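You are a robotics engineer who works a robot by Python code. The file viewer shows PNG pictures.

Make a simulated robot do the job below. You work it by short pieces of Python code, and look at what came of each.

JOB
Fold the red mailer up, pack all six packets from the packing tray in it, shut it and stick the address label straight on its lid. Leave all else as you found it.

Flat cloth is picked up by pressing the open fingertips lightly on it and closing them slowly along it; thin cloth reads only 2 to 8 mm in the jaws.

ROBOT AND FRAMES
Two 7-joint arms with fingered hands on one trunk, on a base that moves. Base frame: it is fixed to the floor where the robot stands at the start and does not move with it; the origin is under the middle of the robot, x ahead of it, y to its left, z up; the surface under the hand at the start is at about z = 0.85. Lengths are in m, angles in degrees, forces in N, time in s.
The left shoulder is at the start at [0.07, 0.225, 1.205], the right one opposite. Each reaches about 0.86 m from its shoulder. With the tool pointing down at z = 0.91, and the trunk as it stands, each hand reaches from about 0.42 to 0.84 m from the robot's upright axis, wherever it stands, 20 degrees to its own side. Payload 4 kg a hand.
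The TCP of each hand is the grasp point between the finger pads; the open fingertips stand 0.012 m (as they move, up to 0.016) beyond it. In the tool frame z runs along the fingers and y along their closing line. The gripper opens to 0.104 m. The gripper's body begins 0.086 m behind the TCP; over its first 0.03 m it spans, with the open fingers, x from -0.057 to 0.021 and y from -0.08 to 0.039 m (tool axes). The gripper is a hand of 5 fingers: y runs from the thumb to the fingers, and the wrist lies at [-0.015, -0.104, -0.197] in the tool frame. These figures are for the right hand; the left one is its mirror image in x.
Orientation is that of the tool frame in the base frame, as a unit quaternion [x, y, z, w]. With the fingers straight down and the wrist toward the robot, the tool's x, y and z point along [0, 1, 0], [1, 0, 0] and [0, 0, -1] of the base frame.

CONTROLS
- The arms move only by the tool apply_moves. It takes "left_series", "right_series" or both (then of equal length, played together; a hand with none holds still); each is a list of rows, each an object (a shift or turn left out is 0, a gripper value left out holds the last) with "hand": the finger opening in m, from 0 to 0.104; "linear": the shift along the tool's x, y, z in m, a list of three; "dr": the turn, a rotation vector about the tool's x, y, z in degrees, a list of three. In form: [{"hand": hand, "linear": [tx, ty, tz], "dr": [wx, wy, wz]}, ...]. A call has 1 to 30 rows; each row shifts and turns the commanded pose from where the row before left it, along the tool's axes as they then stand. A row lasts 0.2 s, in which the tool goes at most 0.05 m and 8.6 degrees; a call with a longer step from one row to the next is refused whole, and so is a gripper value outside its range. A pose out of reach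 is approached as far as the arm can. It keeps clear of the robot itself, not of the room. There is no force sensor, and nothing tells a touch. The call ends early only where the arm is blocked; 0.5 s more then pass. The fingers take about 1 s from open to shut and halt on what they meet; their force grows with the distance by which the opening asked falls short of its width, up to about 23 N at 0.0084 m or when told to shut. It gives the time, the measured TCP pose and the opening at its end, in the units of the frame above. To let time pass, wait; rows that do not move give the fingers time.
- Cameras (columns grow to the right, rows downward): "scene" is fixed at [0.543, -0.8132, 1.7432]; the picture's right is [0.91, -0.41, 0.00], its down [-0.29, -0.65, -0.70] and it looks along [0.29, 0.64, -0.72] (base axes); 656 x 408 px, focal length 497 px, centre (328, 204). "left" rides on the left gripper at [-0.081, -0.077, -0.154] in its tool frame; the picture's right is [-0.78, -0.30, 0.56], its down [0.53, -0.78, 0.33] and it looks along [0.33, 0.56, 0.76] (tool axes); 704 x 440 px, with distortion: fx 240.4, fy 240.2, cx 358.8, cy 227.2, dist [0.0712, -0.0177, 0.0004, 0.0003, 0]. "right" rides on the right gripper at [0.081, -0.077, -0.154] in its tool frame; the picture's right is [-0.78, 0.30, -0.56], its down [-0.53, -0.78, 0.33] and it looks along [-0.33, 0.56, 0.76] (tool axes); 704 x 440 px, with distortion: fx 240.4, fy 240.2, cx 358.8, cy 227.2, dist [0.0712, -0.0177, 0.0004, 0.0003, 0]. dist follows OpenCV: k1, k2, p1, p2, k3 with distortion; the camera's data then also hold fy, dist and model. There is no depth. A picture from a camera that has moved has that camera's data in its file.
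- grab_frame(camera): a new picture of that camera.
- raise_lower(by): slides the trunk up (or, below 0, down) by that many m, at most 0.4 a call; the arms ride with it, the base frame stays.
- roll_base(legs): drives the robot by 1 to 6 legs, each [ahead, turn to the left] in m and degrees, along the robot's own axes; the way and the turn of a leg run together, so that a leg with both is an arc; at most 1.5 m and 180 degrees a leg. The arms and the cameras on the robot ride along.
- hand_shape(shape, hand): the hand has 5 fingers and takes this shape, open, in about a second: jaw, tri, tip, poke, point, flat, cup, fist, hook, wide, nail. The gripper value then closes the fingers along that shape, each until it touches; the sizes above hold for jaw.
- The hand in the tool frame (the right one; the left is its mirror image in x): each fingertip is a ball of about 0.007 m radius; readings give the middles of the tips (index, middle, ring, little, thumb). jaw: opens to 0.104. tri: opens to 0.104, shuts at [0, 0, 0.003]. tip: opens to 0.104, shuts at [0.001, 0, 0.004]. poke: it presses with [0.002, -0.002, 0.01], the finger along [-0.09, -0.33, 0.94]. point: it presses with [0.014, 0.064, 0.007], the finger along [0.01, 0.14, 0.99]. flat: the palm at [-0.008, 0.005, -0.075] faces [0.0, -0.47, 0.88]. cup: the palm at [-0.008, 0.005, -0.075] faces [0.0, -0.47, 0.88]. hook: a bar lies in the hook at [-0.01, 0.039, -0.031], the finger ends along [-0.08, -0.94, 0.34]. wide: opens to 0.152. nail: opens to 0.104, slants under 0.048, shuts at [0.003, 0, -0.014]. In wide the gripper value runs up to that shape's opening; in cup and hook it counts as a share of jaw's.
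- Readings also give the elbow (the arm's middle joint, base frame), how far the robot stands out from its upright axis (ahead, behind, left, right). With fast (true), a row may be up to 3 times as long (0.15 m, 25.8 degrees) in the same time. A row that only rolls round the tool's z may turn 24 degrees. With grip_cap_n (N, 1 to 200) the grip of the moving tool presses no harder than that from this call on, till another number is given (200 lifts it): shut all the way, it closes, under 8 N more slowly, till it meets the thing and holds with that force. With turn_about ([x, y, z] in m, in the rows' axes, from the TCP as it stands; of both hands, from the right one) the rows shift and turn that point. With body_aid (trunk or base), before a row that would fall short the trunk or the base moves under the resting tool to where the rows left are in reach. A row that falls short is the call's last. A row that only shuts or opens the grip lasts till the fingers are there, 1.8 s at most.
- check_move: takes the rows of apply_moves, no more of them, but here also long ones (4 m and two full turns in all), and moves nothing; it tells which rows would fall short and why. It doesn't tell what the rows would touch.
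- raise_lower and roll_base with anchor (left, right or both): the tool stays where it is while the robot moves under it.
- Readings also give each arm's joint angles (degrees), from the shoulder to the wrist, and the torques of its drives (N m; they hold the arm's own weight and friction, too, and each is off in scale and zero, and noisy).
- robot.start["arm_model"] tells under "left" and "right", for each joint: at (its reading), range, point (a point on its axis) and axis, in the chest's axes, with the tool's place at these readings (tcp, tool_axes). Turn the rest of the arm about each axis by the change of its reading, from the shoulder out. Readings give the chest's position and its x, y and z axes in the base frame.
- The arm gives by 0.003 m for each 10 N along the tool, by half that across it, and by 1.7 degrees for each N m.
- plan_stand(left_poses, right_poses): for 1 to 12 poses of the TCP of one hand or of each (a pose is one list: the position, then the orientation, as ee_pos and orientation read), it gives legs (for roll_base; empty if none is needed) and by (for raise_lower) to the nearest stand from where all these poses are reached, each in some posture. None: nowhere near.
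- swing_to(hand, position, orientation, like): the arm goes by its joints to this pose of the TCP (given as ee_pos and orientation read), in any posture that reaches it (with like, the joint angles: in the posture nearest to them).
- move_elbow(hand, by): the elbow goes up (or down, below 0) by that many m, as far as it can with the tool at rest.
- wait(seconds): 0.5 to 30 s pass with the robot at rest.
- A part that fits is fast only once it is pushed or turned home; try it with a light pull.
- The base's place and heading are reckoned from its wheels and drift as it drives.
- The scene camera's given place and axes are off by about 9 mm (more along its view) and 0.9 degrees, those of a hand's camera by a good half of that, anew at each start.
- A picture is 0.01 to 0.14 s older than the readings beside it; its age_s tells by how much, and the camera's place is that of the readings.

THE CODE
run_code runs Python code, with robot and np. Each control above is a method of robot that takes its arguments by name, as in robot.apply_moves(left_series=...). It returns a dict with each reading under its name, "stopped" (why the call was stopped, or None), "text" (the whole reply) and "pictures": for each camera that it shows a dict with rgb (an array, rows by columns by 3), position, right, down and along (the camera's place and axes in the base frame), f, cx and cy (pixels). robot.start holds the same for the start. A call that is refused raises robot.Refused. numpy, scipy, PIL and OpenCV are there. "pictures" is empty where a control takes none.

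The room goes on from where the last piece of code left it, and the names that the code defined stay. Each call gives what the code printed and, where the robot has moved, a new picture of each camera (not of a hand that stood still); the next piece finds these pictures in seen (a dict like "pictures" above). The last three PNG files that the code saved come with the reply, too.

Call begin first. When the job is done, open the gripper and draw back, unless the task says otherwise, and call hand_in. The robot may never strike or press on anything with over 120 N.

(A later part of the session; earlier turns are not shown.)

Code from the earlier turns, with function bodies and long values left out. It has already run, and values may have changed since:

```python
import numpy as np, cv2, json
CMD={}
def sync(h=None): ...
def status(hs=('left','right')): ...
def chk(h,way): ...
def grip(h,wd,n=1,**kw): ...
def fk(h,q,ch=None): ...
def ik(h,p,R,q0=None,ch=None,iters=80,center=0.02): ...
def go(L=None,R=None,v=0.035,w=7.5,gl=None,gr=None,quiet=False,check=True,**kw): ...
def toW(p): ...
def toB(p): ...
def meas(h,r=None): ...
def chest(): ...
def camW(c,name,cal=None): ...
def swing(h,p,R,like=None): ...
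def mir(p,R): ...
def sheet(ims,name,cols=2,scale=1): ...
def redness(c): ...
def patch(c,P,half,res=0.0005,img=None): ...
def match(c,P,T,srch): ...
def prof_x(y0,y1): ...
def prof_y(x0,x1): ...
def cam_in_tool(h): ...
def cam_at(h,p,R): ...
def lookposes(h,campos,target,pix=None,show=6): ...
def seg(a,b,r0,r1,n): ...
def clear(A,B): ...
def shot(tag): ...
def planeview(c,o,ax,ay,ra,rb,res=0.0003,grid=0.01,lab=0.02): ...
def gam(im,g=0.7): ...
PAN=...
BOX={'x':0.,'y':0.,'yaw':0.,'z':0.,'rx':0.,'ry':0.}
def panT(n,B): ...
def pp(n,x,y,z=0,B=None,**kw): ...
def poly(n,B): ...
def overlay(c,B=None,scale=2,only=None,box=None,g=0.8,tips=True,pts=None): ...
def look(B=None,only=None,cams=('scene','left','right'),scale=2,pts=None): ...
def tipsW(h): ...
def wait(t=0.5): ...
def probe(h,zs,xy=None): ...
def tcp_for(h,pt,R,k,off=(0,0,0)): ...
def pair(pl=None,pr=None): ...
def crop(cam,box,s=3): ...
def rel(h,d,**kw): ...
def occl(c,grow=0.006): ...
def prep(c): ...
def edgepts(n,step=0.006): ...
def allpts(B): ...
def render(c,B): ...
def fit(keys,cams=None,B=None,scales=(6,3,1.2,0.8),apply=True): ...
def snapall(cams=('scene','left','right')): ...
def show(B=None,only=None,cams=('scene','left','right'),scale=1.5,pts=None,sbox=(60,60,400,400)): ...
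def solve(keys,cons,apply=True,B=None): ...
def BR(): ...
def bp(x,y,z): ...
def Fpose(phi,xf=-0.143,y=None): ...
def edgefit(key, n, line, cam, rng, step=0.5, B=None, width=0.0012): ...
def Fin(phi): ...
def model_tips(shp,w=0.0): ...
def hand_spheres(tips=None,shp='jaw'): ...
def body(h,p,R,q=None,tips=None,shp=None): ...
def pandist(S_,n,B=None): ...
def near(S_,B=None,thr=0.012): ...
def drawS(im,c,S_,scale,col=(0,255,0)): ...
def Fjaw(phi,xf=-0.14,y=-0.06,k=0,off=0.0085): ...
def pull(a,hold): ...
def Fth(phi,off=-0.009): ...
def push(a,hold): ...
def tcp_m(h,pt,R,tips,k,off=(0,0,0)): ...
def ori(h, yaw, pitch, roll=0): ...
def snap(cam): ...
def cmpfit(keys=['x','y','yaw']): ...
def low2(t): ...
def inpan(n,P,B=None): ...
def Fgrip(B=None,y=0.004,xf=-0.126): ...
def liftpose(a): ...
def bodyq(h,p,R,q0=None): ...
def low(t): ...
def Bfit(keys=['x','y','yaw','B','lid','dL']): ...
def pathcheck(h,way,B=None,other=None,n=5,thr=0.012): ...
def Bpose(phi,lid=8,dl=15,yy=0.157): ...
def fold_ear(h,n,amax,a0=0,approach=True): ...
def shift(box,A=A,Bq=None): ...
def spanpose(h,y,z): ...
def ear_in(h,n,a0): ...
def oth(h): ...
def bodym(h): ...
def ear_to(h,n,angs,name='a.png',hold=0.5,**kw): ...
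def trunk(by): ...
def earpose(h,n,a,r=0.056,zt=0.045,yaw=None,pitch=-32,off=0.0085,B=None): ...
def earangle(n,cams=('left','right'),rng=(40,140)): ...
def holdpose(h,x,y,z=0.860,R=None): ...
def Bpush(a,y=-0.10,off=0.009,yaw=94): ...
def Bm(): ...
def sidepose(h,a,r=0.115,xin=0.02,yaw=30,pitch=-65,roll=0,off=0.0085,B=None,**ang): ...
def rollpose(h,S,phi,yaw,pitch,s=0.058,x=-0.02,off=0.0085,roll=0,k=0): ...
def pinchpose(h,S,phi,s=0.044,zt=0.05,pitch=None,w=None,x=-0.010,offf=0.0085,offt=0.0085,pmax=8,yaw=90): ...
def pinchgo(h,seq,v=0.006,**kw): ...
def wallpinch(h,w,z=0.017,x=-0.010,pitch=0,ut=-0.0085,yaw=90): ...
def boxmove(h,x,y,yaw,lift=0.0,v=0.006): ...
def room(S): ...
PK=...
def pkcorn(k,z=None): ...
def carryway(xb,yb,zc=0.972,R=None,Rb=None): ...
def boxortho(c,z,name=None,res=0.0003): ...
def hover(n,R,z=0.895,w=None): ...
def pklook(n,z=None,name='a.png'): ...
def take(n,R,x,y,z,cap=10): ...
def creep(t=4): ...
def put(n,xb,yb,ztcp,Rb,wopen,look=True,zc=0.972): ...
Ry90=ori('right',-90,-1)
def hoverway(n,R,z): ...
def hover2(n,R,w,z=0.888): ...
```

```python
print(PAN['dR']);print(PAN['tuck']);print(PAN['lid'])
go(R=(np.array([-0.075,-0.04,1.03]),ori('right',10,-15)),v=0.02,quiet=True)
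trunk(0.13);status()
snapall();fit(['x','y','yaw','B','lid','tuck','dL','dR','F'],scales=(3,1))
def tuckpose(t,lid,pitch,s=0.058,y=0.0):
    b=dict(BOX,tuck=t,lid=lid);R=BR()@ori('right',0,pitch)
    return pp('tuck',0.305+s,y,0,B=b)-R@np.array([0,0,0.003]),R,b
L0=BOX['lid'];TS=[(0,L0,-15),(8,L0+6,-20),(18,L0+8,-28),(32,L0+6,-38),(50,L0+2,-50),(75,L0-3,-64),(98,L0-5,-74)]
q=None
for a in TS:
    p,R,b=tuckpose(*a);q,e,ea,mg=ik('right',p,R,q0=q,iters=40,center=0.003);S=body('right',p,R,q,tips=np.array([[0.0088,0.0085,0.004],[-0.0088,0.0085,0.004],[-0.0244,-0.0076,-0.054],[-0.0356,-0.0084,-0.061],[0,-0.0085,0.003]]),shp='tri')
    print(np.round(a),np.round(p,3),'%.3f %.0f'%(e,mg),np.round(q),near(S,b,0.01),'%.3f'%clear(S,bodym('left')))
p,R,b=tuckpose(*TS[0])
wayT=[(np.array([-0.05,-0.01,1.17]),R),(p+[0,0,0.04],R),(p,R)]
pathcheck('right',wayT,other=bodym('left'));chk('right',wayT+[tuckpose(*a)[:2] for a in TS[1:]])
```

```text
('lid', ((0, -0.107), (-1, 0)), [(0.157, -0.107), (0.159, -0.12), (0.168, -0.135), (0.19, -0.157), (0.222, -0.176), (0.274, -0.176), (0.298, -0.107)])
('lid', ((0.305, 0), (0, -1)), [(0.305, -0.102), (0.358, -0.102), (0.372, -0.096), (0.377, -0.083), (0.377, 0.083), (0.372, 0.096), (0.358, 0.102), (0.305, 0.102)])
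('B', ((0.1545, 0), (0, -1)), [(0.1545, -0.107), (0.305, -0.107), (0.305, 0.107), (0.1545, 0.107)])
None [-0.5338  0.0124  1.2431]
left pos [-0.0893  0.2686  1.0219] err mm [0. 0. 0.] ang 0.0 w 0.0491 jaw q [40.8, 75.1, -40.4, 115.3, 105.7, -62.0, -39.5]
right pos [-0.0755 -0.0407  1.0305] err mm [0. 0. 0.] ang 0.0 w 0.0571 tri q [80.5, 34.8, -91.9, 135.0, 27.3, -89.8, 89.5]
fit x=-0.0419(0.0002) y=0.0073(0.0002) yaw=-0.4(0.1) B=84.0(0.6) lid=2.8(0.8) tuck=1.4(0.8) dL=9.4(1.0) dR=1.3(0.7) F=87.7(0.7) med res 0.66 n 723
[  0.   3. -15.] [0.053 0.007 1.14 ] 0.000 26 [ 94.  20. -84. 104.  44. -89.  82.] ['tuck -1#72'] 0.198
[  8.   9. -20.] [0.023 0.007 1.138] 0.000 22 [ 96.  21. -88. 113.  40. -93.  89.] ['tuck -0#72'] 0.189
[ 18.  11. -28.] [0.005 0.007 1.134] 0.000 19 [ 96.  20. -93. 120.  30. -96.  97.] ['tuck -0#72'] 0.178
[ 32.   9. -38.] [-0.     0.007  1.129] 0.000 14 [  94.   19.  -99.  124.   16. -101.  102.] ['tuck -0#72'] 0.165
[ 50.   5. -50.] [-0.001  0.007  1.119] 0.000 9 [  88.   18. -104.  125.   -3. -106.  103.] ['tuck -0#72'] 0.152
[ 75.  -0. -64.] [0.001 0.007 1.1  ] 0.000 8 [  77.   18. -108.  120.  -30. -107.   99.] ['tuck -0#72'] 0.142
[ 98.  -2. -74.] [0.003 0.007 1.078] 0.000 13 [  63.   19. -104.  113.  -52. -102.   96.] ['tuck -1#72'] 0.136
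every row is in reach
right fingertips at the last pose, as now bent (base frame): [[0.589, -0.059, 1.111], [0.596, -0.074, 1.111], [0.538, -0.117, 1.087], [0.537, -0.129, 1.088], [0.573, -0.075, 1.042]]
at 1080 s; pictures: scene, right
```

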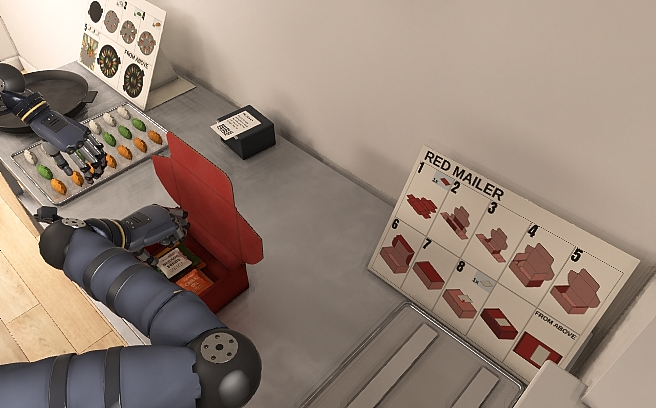

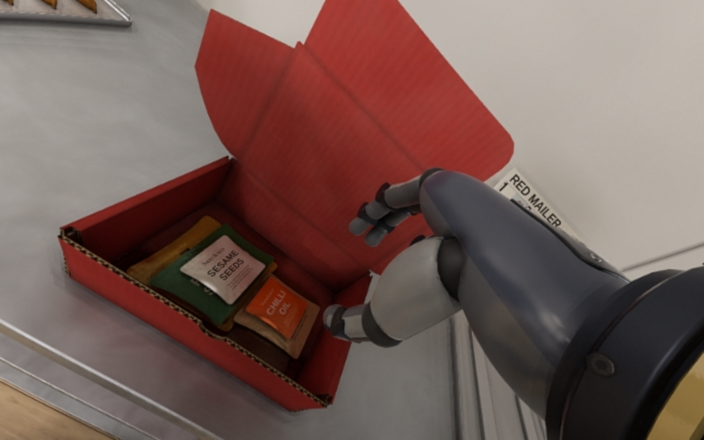

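```python
go(R=wayT[:2],v=0.025,gr=0.04,quiet=True);wait(0.5);sync('right')
go(R=wayT[2:],v=0.01);wait(0.5)
snapall();fit(['x','y','yaw','B','lid','tuck'],scales=(3,1));print(inpan('tuck',tipsW('right')[[0,1,4]]))
show(cams=('left','right'))
```

```text
right pos [0.0521 0.0087 1.1392] err mm [-0.6  1.9 -0.4] ang 0.2 w 0.0391 tri q [93.4, 19.5, -84.0, 104.2, 43.1, -89.6, 82.0]
fit x=-0.0417(0.0003) y=0.0072(0.0002) yaw=-0.4(0.1) B=86.2(0.4) lid=-0.6(0.6) tuck=3.0(0.6) med res 0.75 n 521
[[ 0.3694  0.0114 -0.0273]
 [ 0.3686 -0.0068 -0.0268]
 [ 0.3555  0.0021  0.0254]]
at 1085 s; pictures: scene, right, a.png, b.png
```

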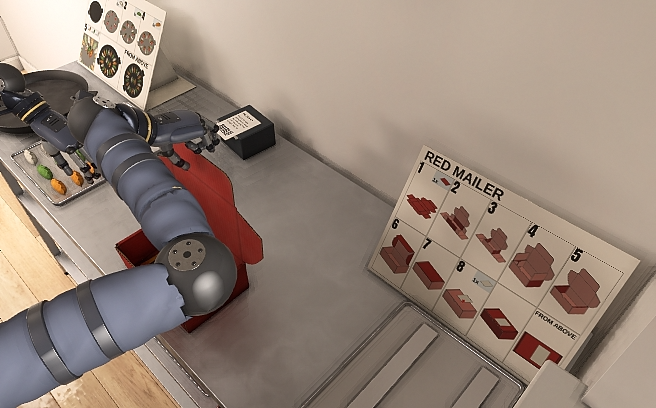

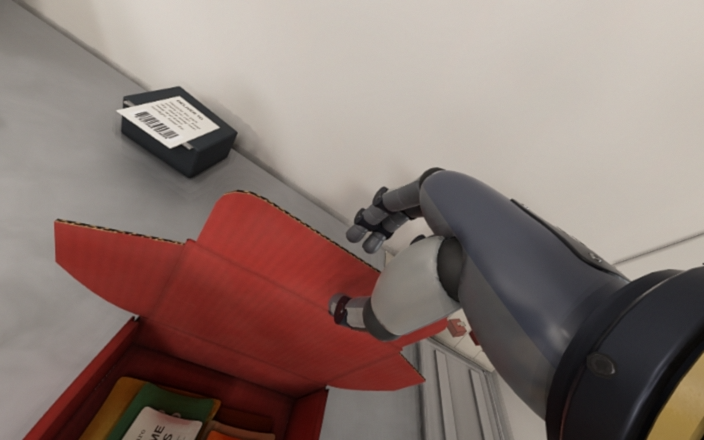

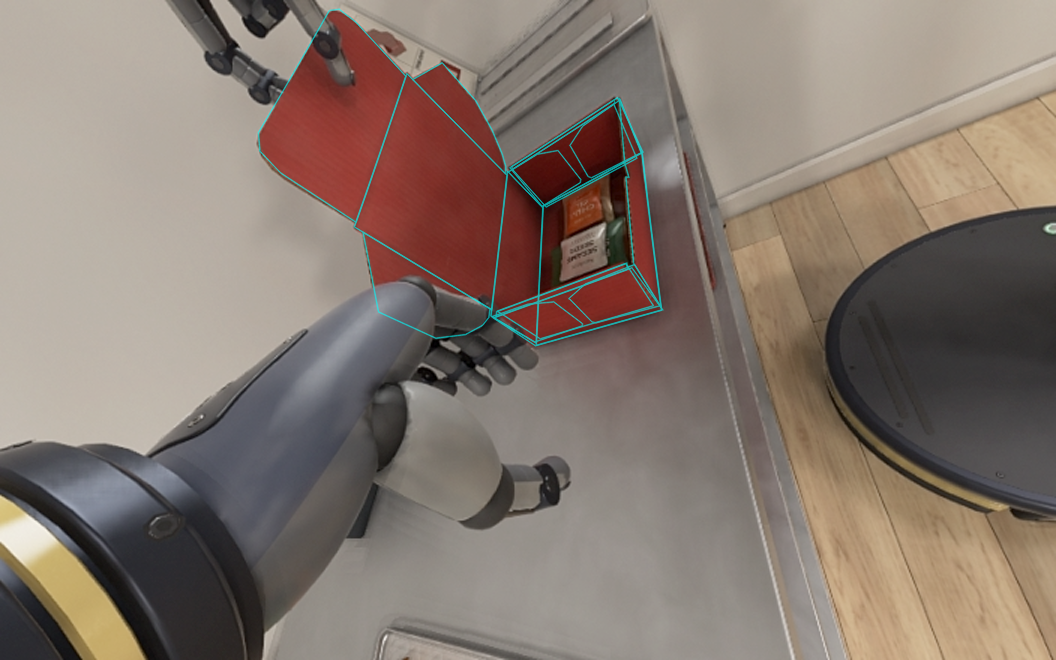

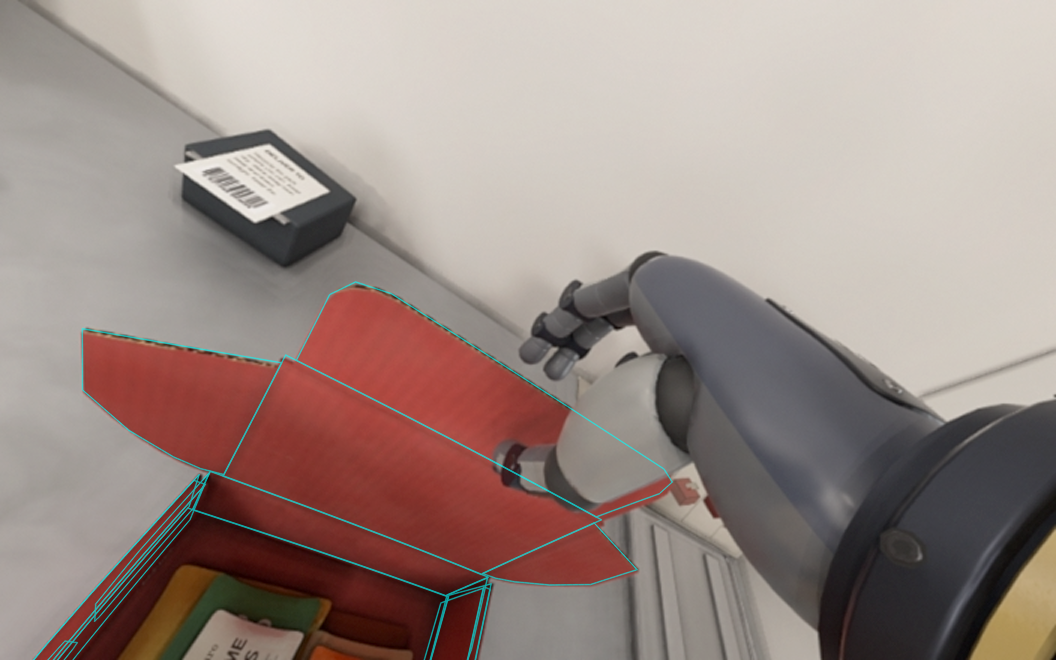

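```python
L0=0;TS=[(2,L0,-15),(8,L0+6,-20),(18,L0+8,-28),(32,L0+6,-38),(50,L0+2,-50),(75,L0-3,-64),(98,L0-5,-74)]
go(R=tuckpose(*TS[0],s=0.056)[:2],v=0.004,quiet=True)
grip('right',0.0,grip_cap_n=20);wait(0.5);status(['right'])
go(R=[tuckpose(*a,s=0.056)[:2] for a in TS[1:5]],v=0.005,w=3);wait(0.5)
snapall();BOX.update(tuck=50,lid=2);fit(['x','y','yaw','lid','tuck'],scales=(10,6,3,1));print(inpan('tuck',tipsW('right')[[0,1,4]]))
show(cams=('left','right'))
```

```text
right pos [0.0499 0.0068 1.1372] err mm [-0.2  0.1 -0.6] ang 0.2 w 0.0001 tri q [93.3, 19.8, -83.9, 105.0, 43.1, -90.0, 82.2]
right pos [-0.0041  0.0072  1.125 ] err mm [-4.   0.1  6.8] ang 0.9 w 0.0001 tri q [91.2, 17.1, -106.1, 125.2, -1.2, -107.5, 105.7]
fit x=-0.0257(0.0002) y=0.0036(0.0002) yaw=4.8(0.1) lid=13.8(0.2) tuck=21.1(0.4) med res 0.63 n 528
[[ 0.3605  0.0149 -0.006 ]
 [ 0.3622 -0.0042 -0.0059]
 [ 0.3585  0.0019  0.0063]]
at 1094 s; pictures: scene, right, a.png, b.png
```

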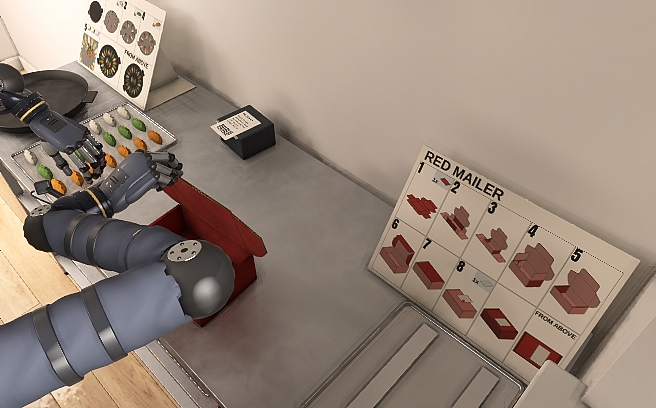

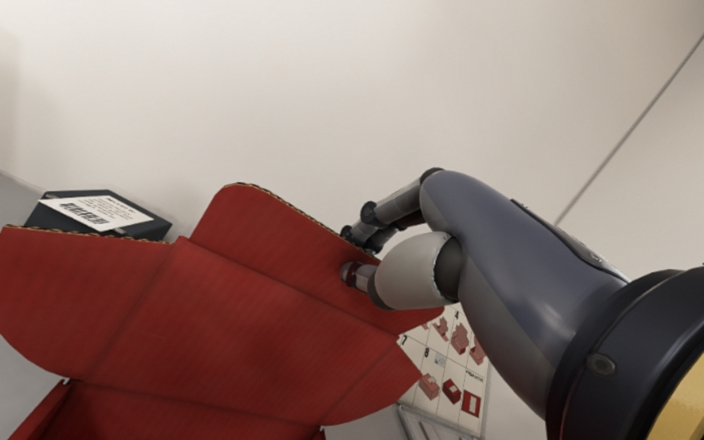

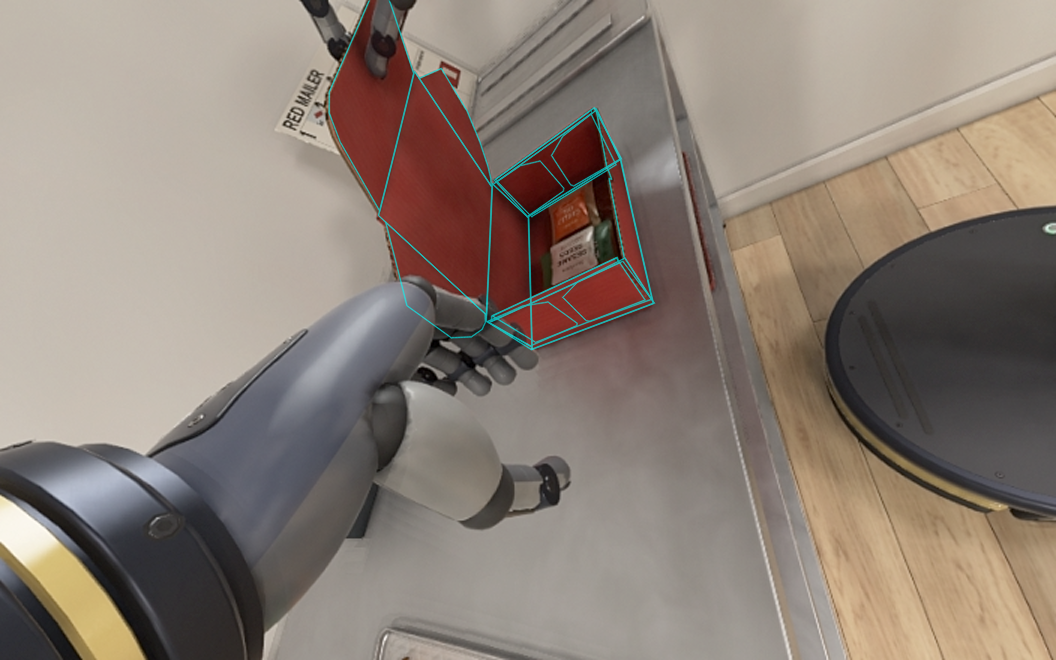

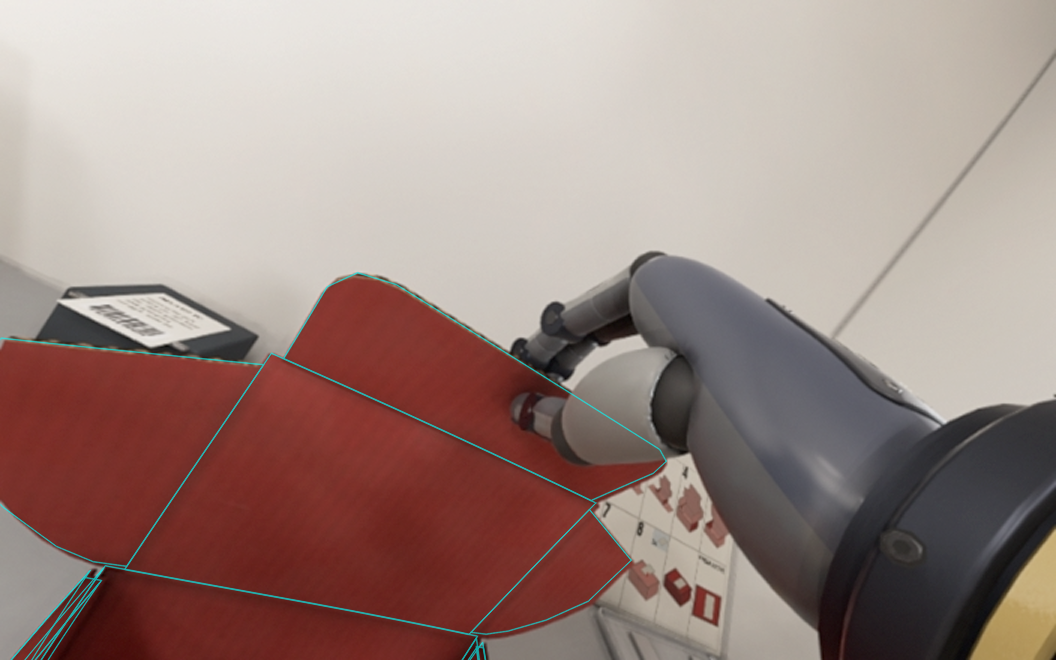

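```python
def tuckpose2(t,lam,play=0,s=0.056,y=0.003):
    tilt=lam-np.degrees(np.arctan2(s*np.sin(np.radians(t)),0.1505+s*np.cos(np.radians(t))))
    return tuckpose(t,tilt+90-BOX['B'],-(tilt+t-play),s=s,y=y)
T2=[(46,14,-6),(46,8,-4),(52,7,0),(62,7,4)]
for a in T2: print(np.round(tuckpose2(*a)[0],3),tuckpose2(*a)[2]['lid'])
go(R=[tuckpose2(*a)[:2] for a in T2],v=0.005,w=3);wait(0.5)
snapall();BOX.update(tuck=55,lid=-4);fit(['x','y','yaw','lid','tuck'],scales=(12,8,6,3,1));print(inpan('tuck',tipsW('right')[[0,1,4]]))
show(cams=('left','right'))
```

```text
[0.006 0.009 1.118] 5.754898976298193
[0.026 0.011 1.122] -0.24510102370180675
[0.03  0.011 1.119] -2.6558078287997233
[0.03  0.011 1.113] -4.8633127794822
right pos [0.0248 0.0148 1.1197] err mm [-5.4  3.4  6.9] ang 1.0 w 0.0001 tri q [91.9, 20.6, -107.7, 121.4, -3.4, -94.6, 106.2]
fit x=-0.0163(0.0003) y=0.0085(0.0003) yaw=8.4(0.1) lid=2.3(0.2) tuck=45.2(0.5) med res 0.71 n 520
[[ 0.3588  0.0083 -0.0068]
 [ 0.3606 -0.0079 -0.0064]
 [ 0.3592  0.0007  0.0046]]
at 1098 s; pictures: scene, right, a.png, b.png
```

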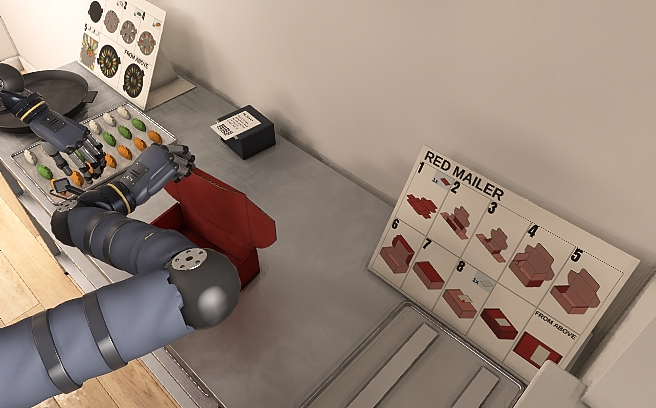

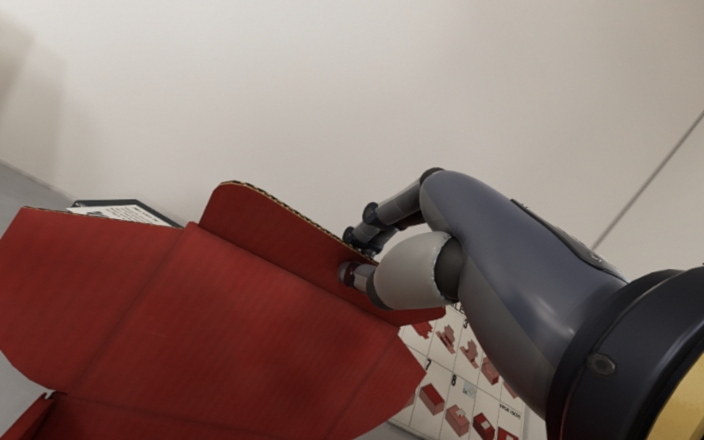

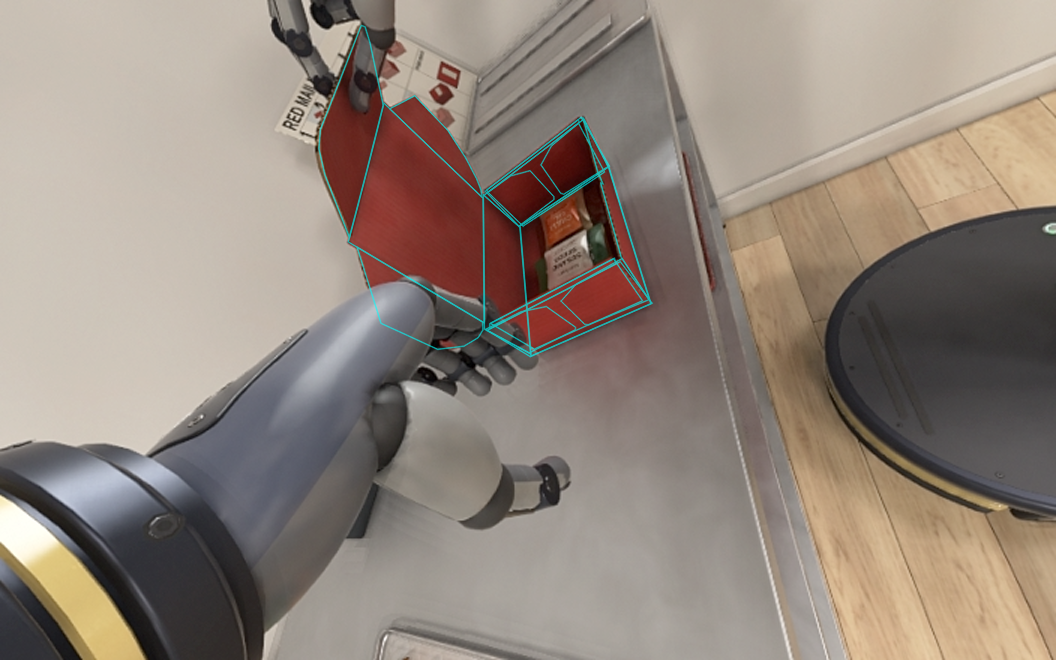

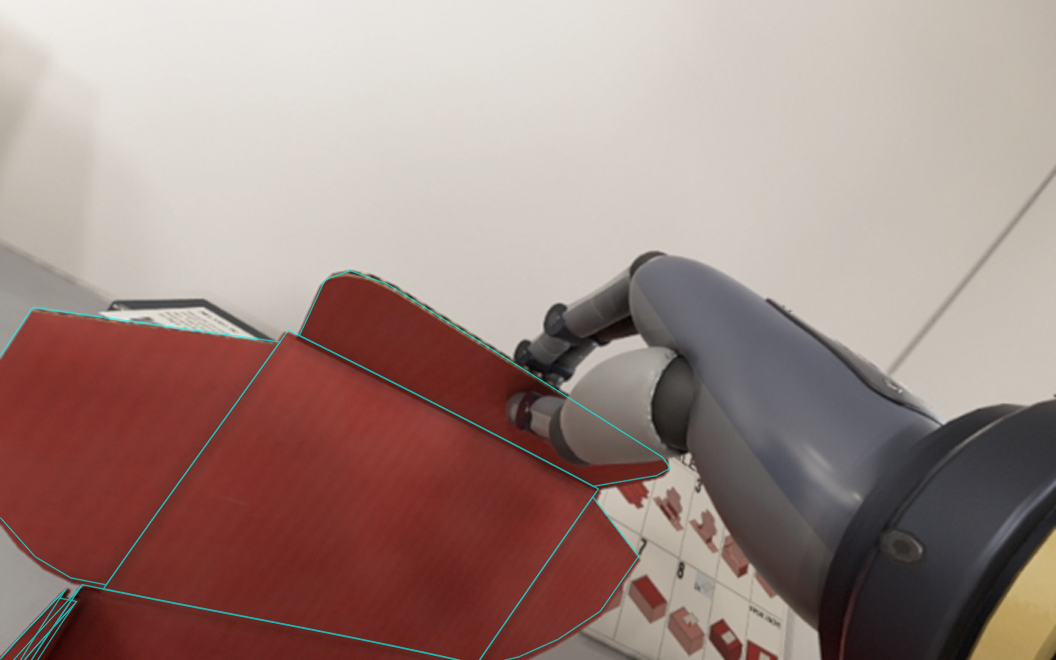

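```python
T2=[(62,3,2),(72,3,5),(84,3,8),(94,3,10)]
go(R=[tuckpose2(*a,s=0.055)[:2] for a in T2],v=0.005,w=3);wait(0.5)
snapall();BOX.update(tuck=84,lid=-10);fit(['x','y','yaw','lid','tuck'],scales=(12,8,6,3,1));print(inpan('tuck',tipsW('right')[[0,1,4]]))
show(cams=('left','right'))
```

```text
right pos [0.0504 0.0222 1.0902] err mm [-2.3  0.3  4. ] ang 0.6 w 0.0001 tri q [85.0, 17.8, -117.8, 111.1, -29.5, -94.8, 115.2]
fit x=-0.0082(0.0003) y=0.0094(0.0004) yaw=11.5(0.1) lid=-10.2(0.2) tuck=89.1(0.3) med res 0.58 n 533
[[ 0.3595  0.0091 -0.0048]
 [ 0.3615 -0.0066 -0.0052]
 [ 0.3623  0.0009  0.0057]]
at 1101 s; pictures: scene, right, a.png, b.png
```

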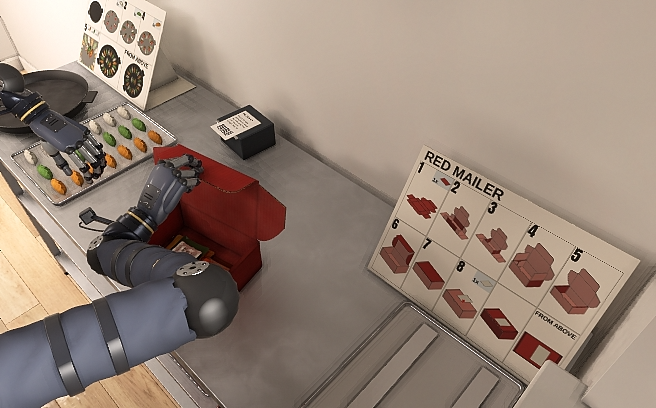

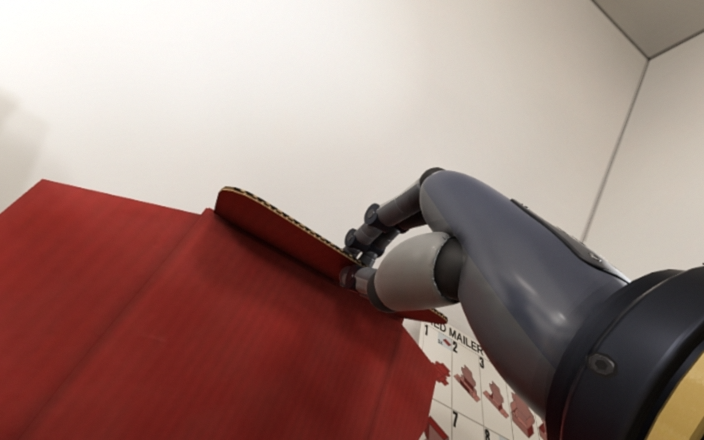

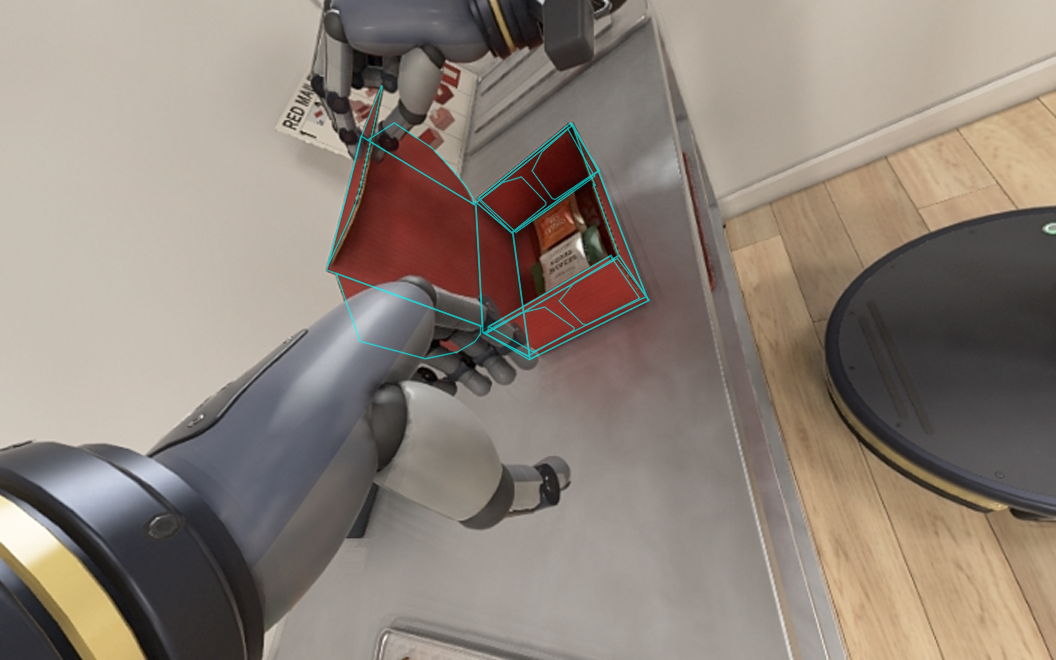

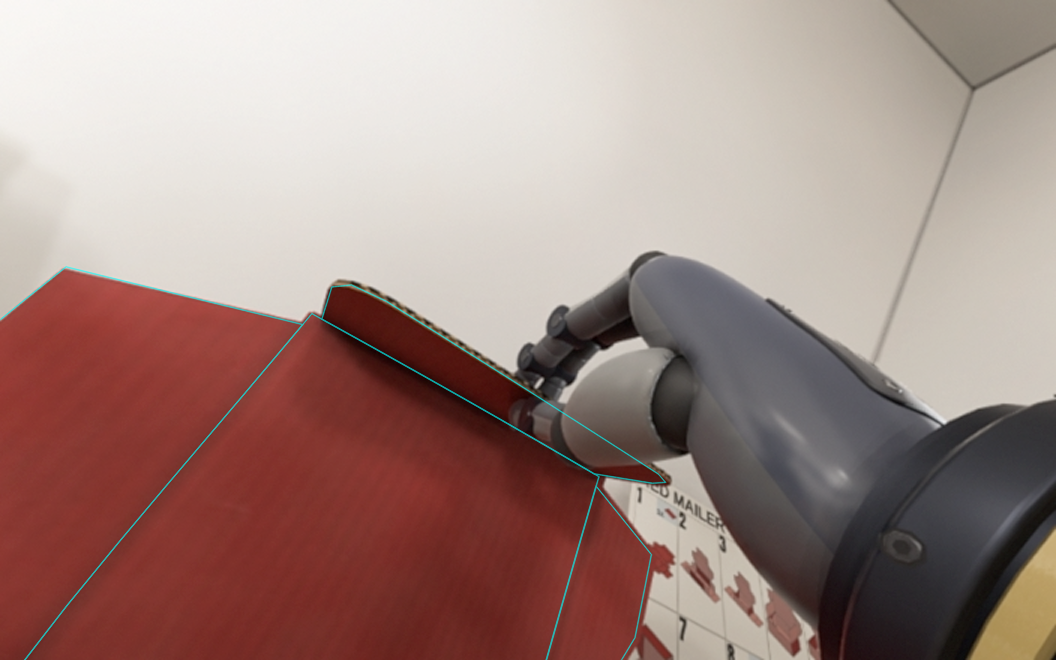

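```python
T2=[(97,4,10),(103,4,12)]
go(R=[tuckpose2(*a,s=0.055)[:2] for a in T2],v=0.004,w=3);wait(0.5)
snapall();BOX.update(tuck=99,lid=-13);fit(['x','y','yaw','lid','tuck'],scales=(8,6,3,1))
T2=[(90,8,8),(78,12,5),(68,14,2)]
go(R=[tuckpose2(*a,s=0.055)[:2] for a in T2],v=0.005,w=3);wait(0.5)
grip('right',0.045,grip_cap_n=200);wait(1)
snapall();BOX.update(tuck=66,lid=-2);fit(['x','y','yaw','lid','tuck'],scales=(12,8,6,3,1));print(inpan('tuck',tipsW('right')[[0,1,4]]))
p,R=CMD['right']
go(R=(p-R[:,2]*0.06,R),v=0.015);wait(1)
snapall();fit(['x','y','yaw','B','lid','tuck','dL','dR'],scales=(6,3,1))
show()
```

```text
right pos [0.0553 0.0267 1.0801] err mm [-2.4  0.7  2.8] ang 0.8 w 0.0001 tri q [82.1, 16.9, -121.1, 105.5, -40.1, -94.7, 120.4]
fit x=0.0097(0.0004) y=0.0093(0.0004) yaw=18.8(0.2) lid=-6.6(0.3) tuck=99.3(0.3) med res 0.68 n 579
right pos [0.0413 0.025  1.1047] err mm [-0.7  1.4  1.6] ang 0.5 w 0.0001 tri q [90.8, 24.0, -119.7, 117.0, -29.2, -83.1, 118.5]
fit x=0.0113(0.0002) y=0.0106(0.0003) yaw=21.0(0.1) lid=-1.0(0.2) tuck=66.2(0.3) med res 0.63 n 615
[[ 0.3663  0.0104 -0.0218]
 [ 0.3677 -0.0081 -0.0227]
 [ 0.3656  0.0023  0.0383]]
right pos [-0.0092  0.0066  1.1302] err mm [-0.4  0.3  0.2] ang 0.6 w 0.044 tri q [94.3, 27.1, -120.9, 129.5, -28.0, -90.4, 115.0]
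fit x=0.0110(0.0003) y=0.0108(0.0003) yaw=21.0(0.1) B=84.2(0.6) lid=1.3(0.9) tuck=66.8(0.4) dL=7.4(1.1) dR=4.4(1.7) med res 0.70 n 684
at 1112 s; pictures: scene, right, a.png, b.png, c.png
```

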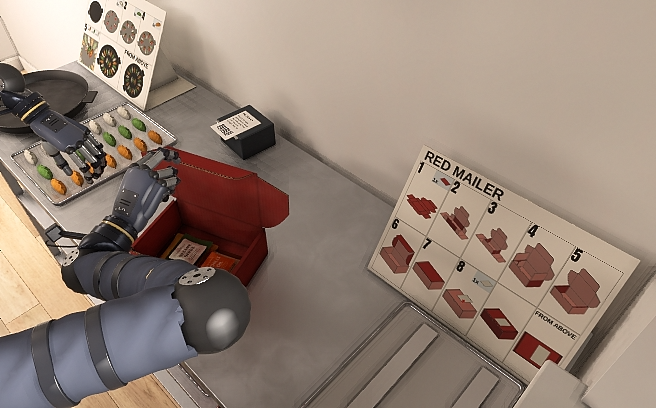

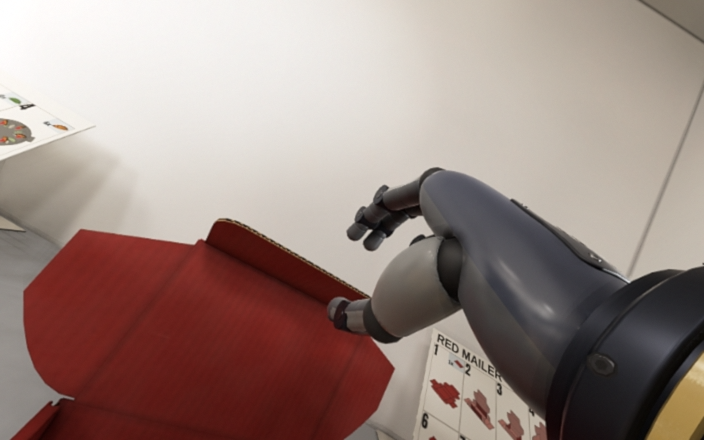

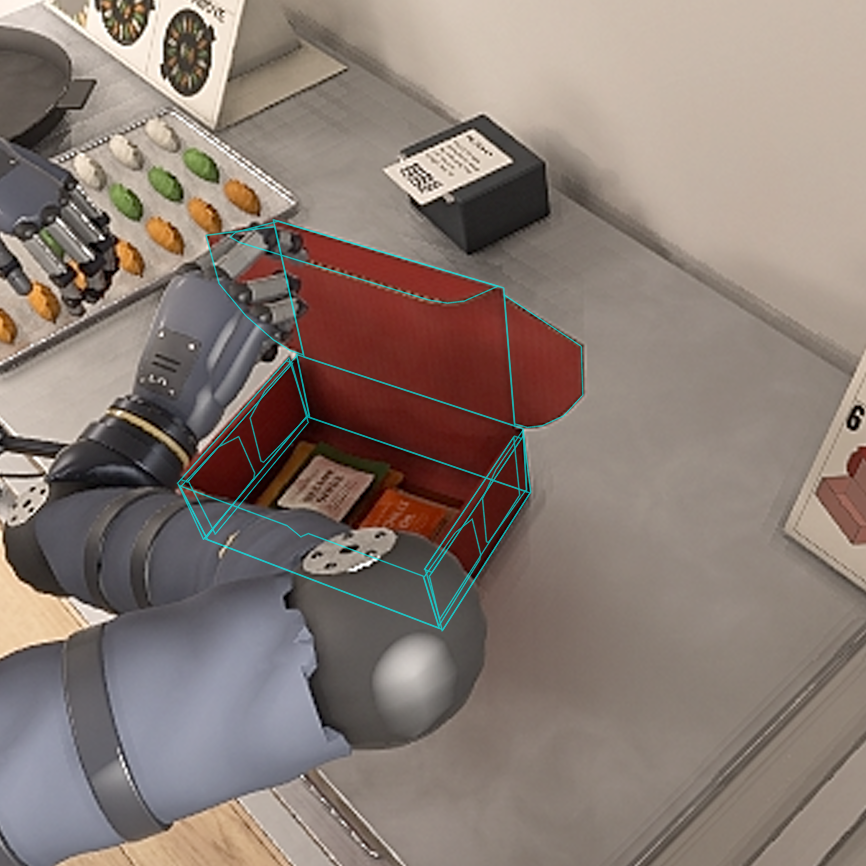

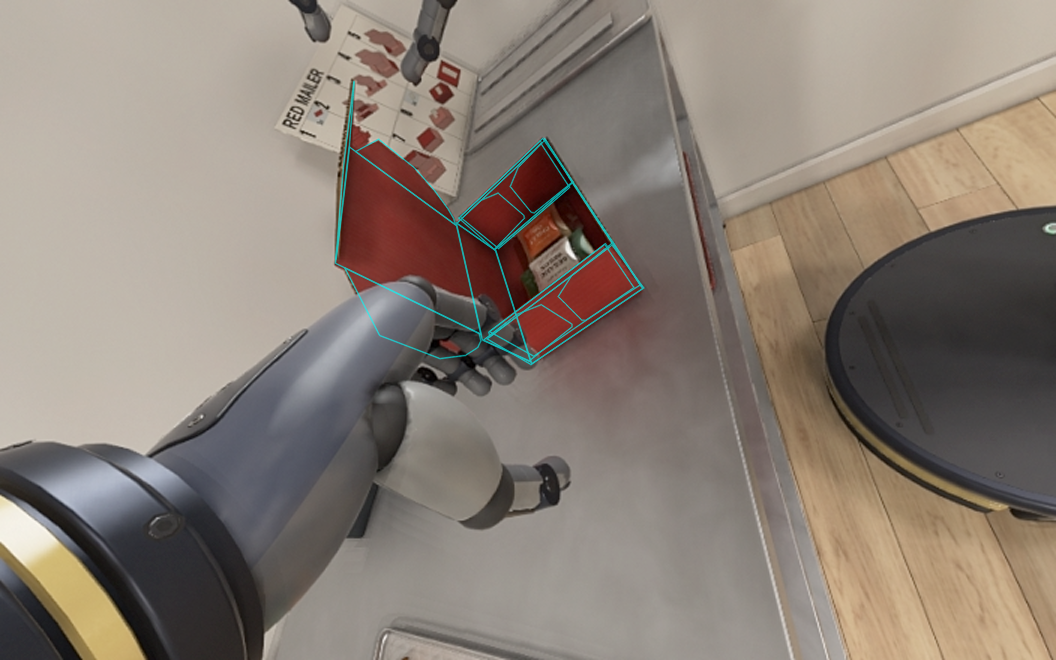

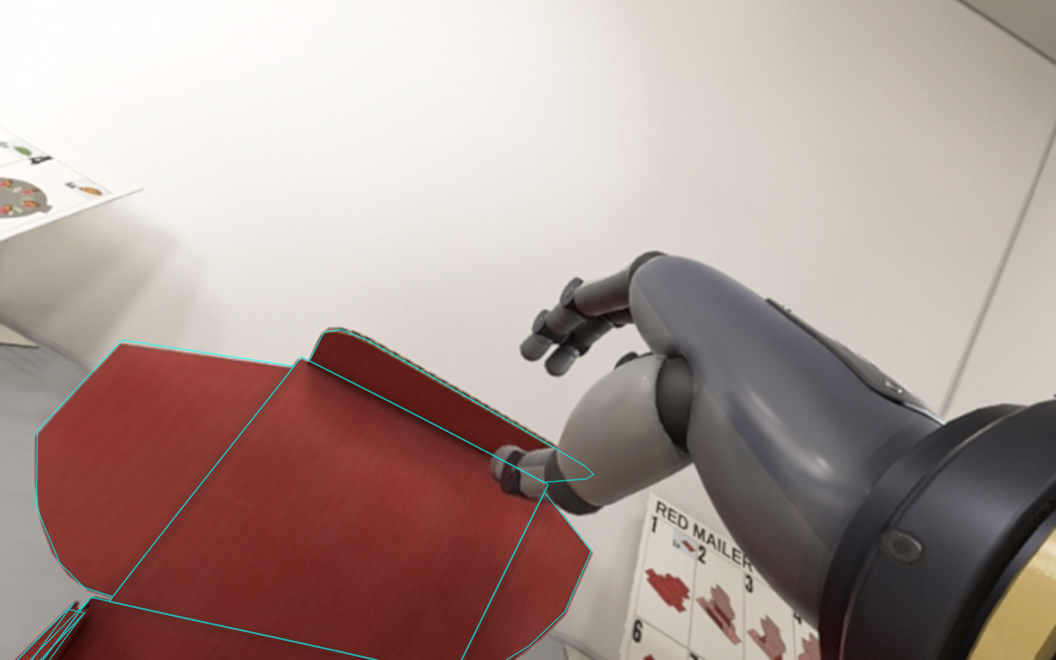

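```python
BOX.update(B=85.5,lid=0,dR=1.5,dL=8.5)
pw,Rw=wallpinch('right',0.03,z=0.06,x=-0.025,ut=-0.0185,yaw=80,pitch=-5)
p,R=CMD['right']
way=[(np.array([-0.04,-0.06,1.10]),ori('right',35,-35)),(pw+[-0.02,-0.01,0.08],ori('right',80,-10)),(pw+[0,0,0.045],Rw),(pw,Rw)]
pathcheck('right',way,other=bodym('left'),thr=0.008);chk('right',way)
```

```text
every row is in reach
right fingertips at the last pose, as now bent (base frame): [[0.626, -0.144, 0.913], [0.64, -0.133, 0.913], [0.677, -0.159, 0.969], [0.687, -0.155, 0.976], [0.667, -0.188, 0.909]]
at 1112 s; pictures: scene
```

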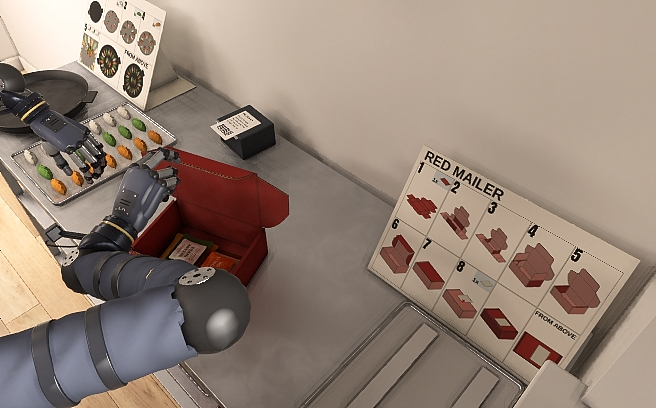

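```python
go(R=way,v=0.025,gr=0.03);wait(0.5)
grip('right',0.0,grip_cap_n=20);status(['right'])
boxmove('right',0.003,0.010,-1.0,v=0.006);wait(0.5)
snapall();BOX['yaw']=3;fit(['x','y','yaw'],scales=(15,10,6,3,1))
show(cams=('scene','left'))
```

```text
right pos [ 0.0307 -0.1032  0.9148] err mm [-1.9  1.4 -0.1] ang 0.4 w 0.0293 tri q [92.9, 27.2, -125.1, 67.2, -22.8, 53.5, 84.3]
right pos [ 0.0302 -0.1033  0.9151] err mm [-2.4  1.3  0.2] ang 0.5 w 0.0051 tri q [92.9, 27.2, -125.1, 67.3, -22.8, 53.4, 84.4]
fit x=-0.0115(0.0002) y=0.0127(0.0004) yaw=4.8(0.1) med res 1.20 n 758
at 1121 s; pictures: scene, right, a.png, b.png
```

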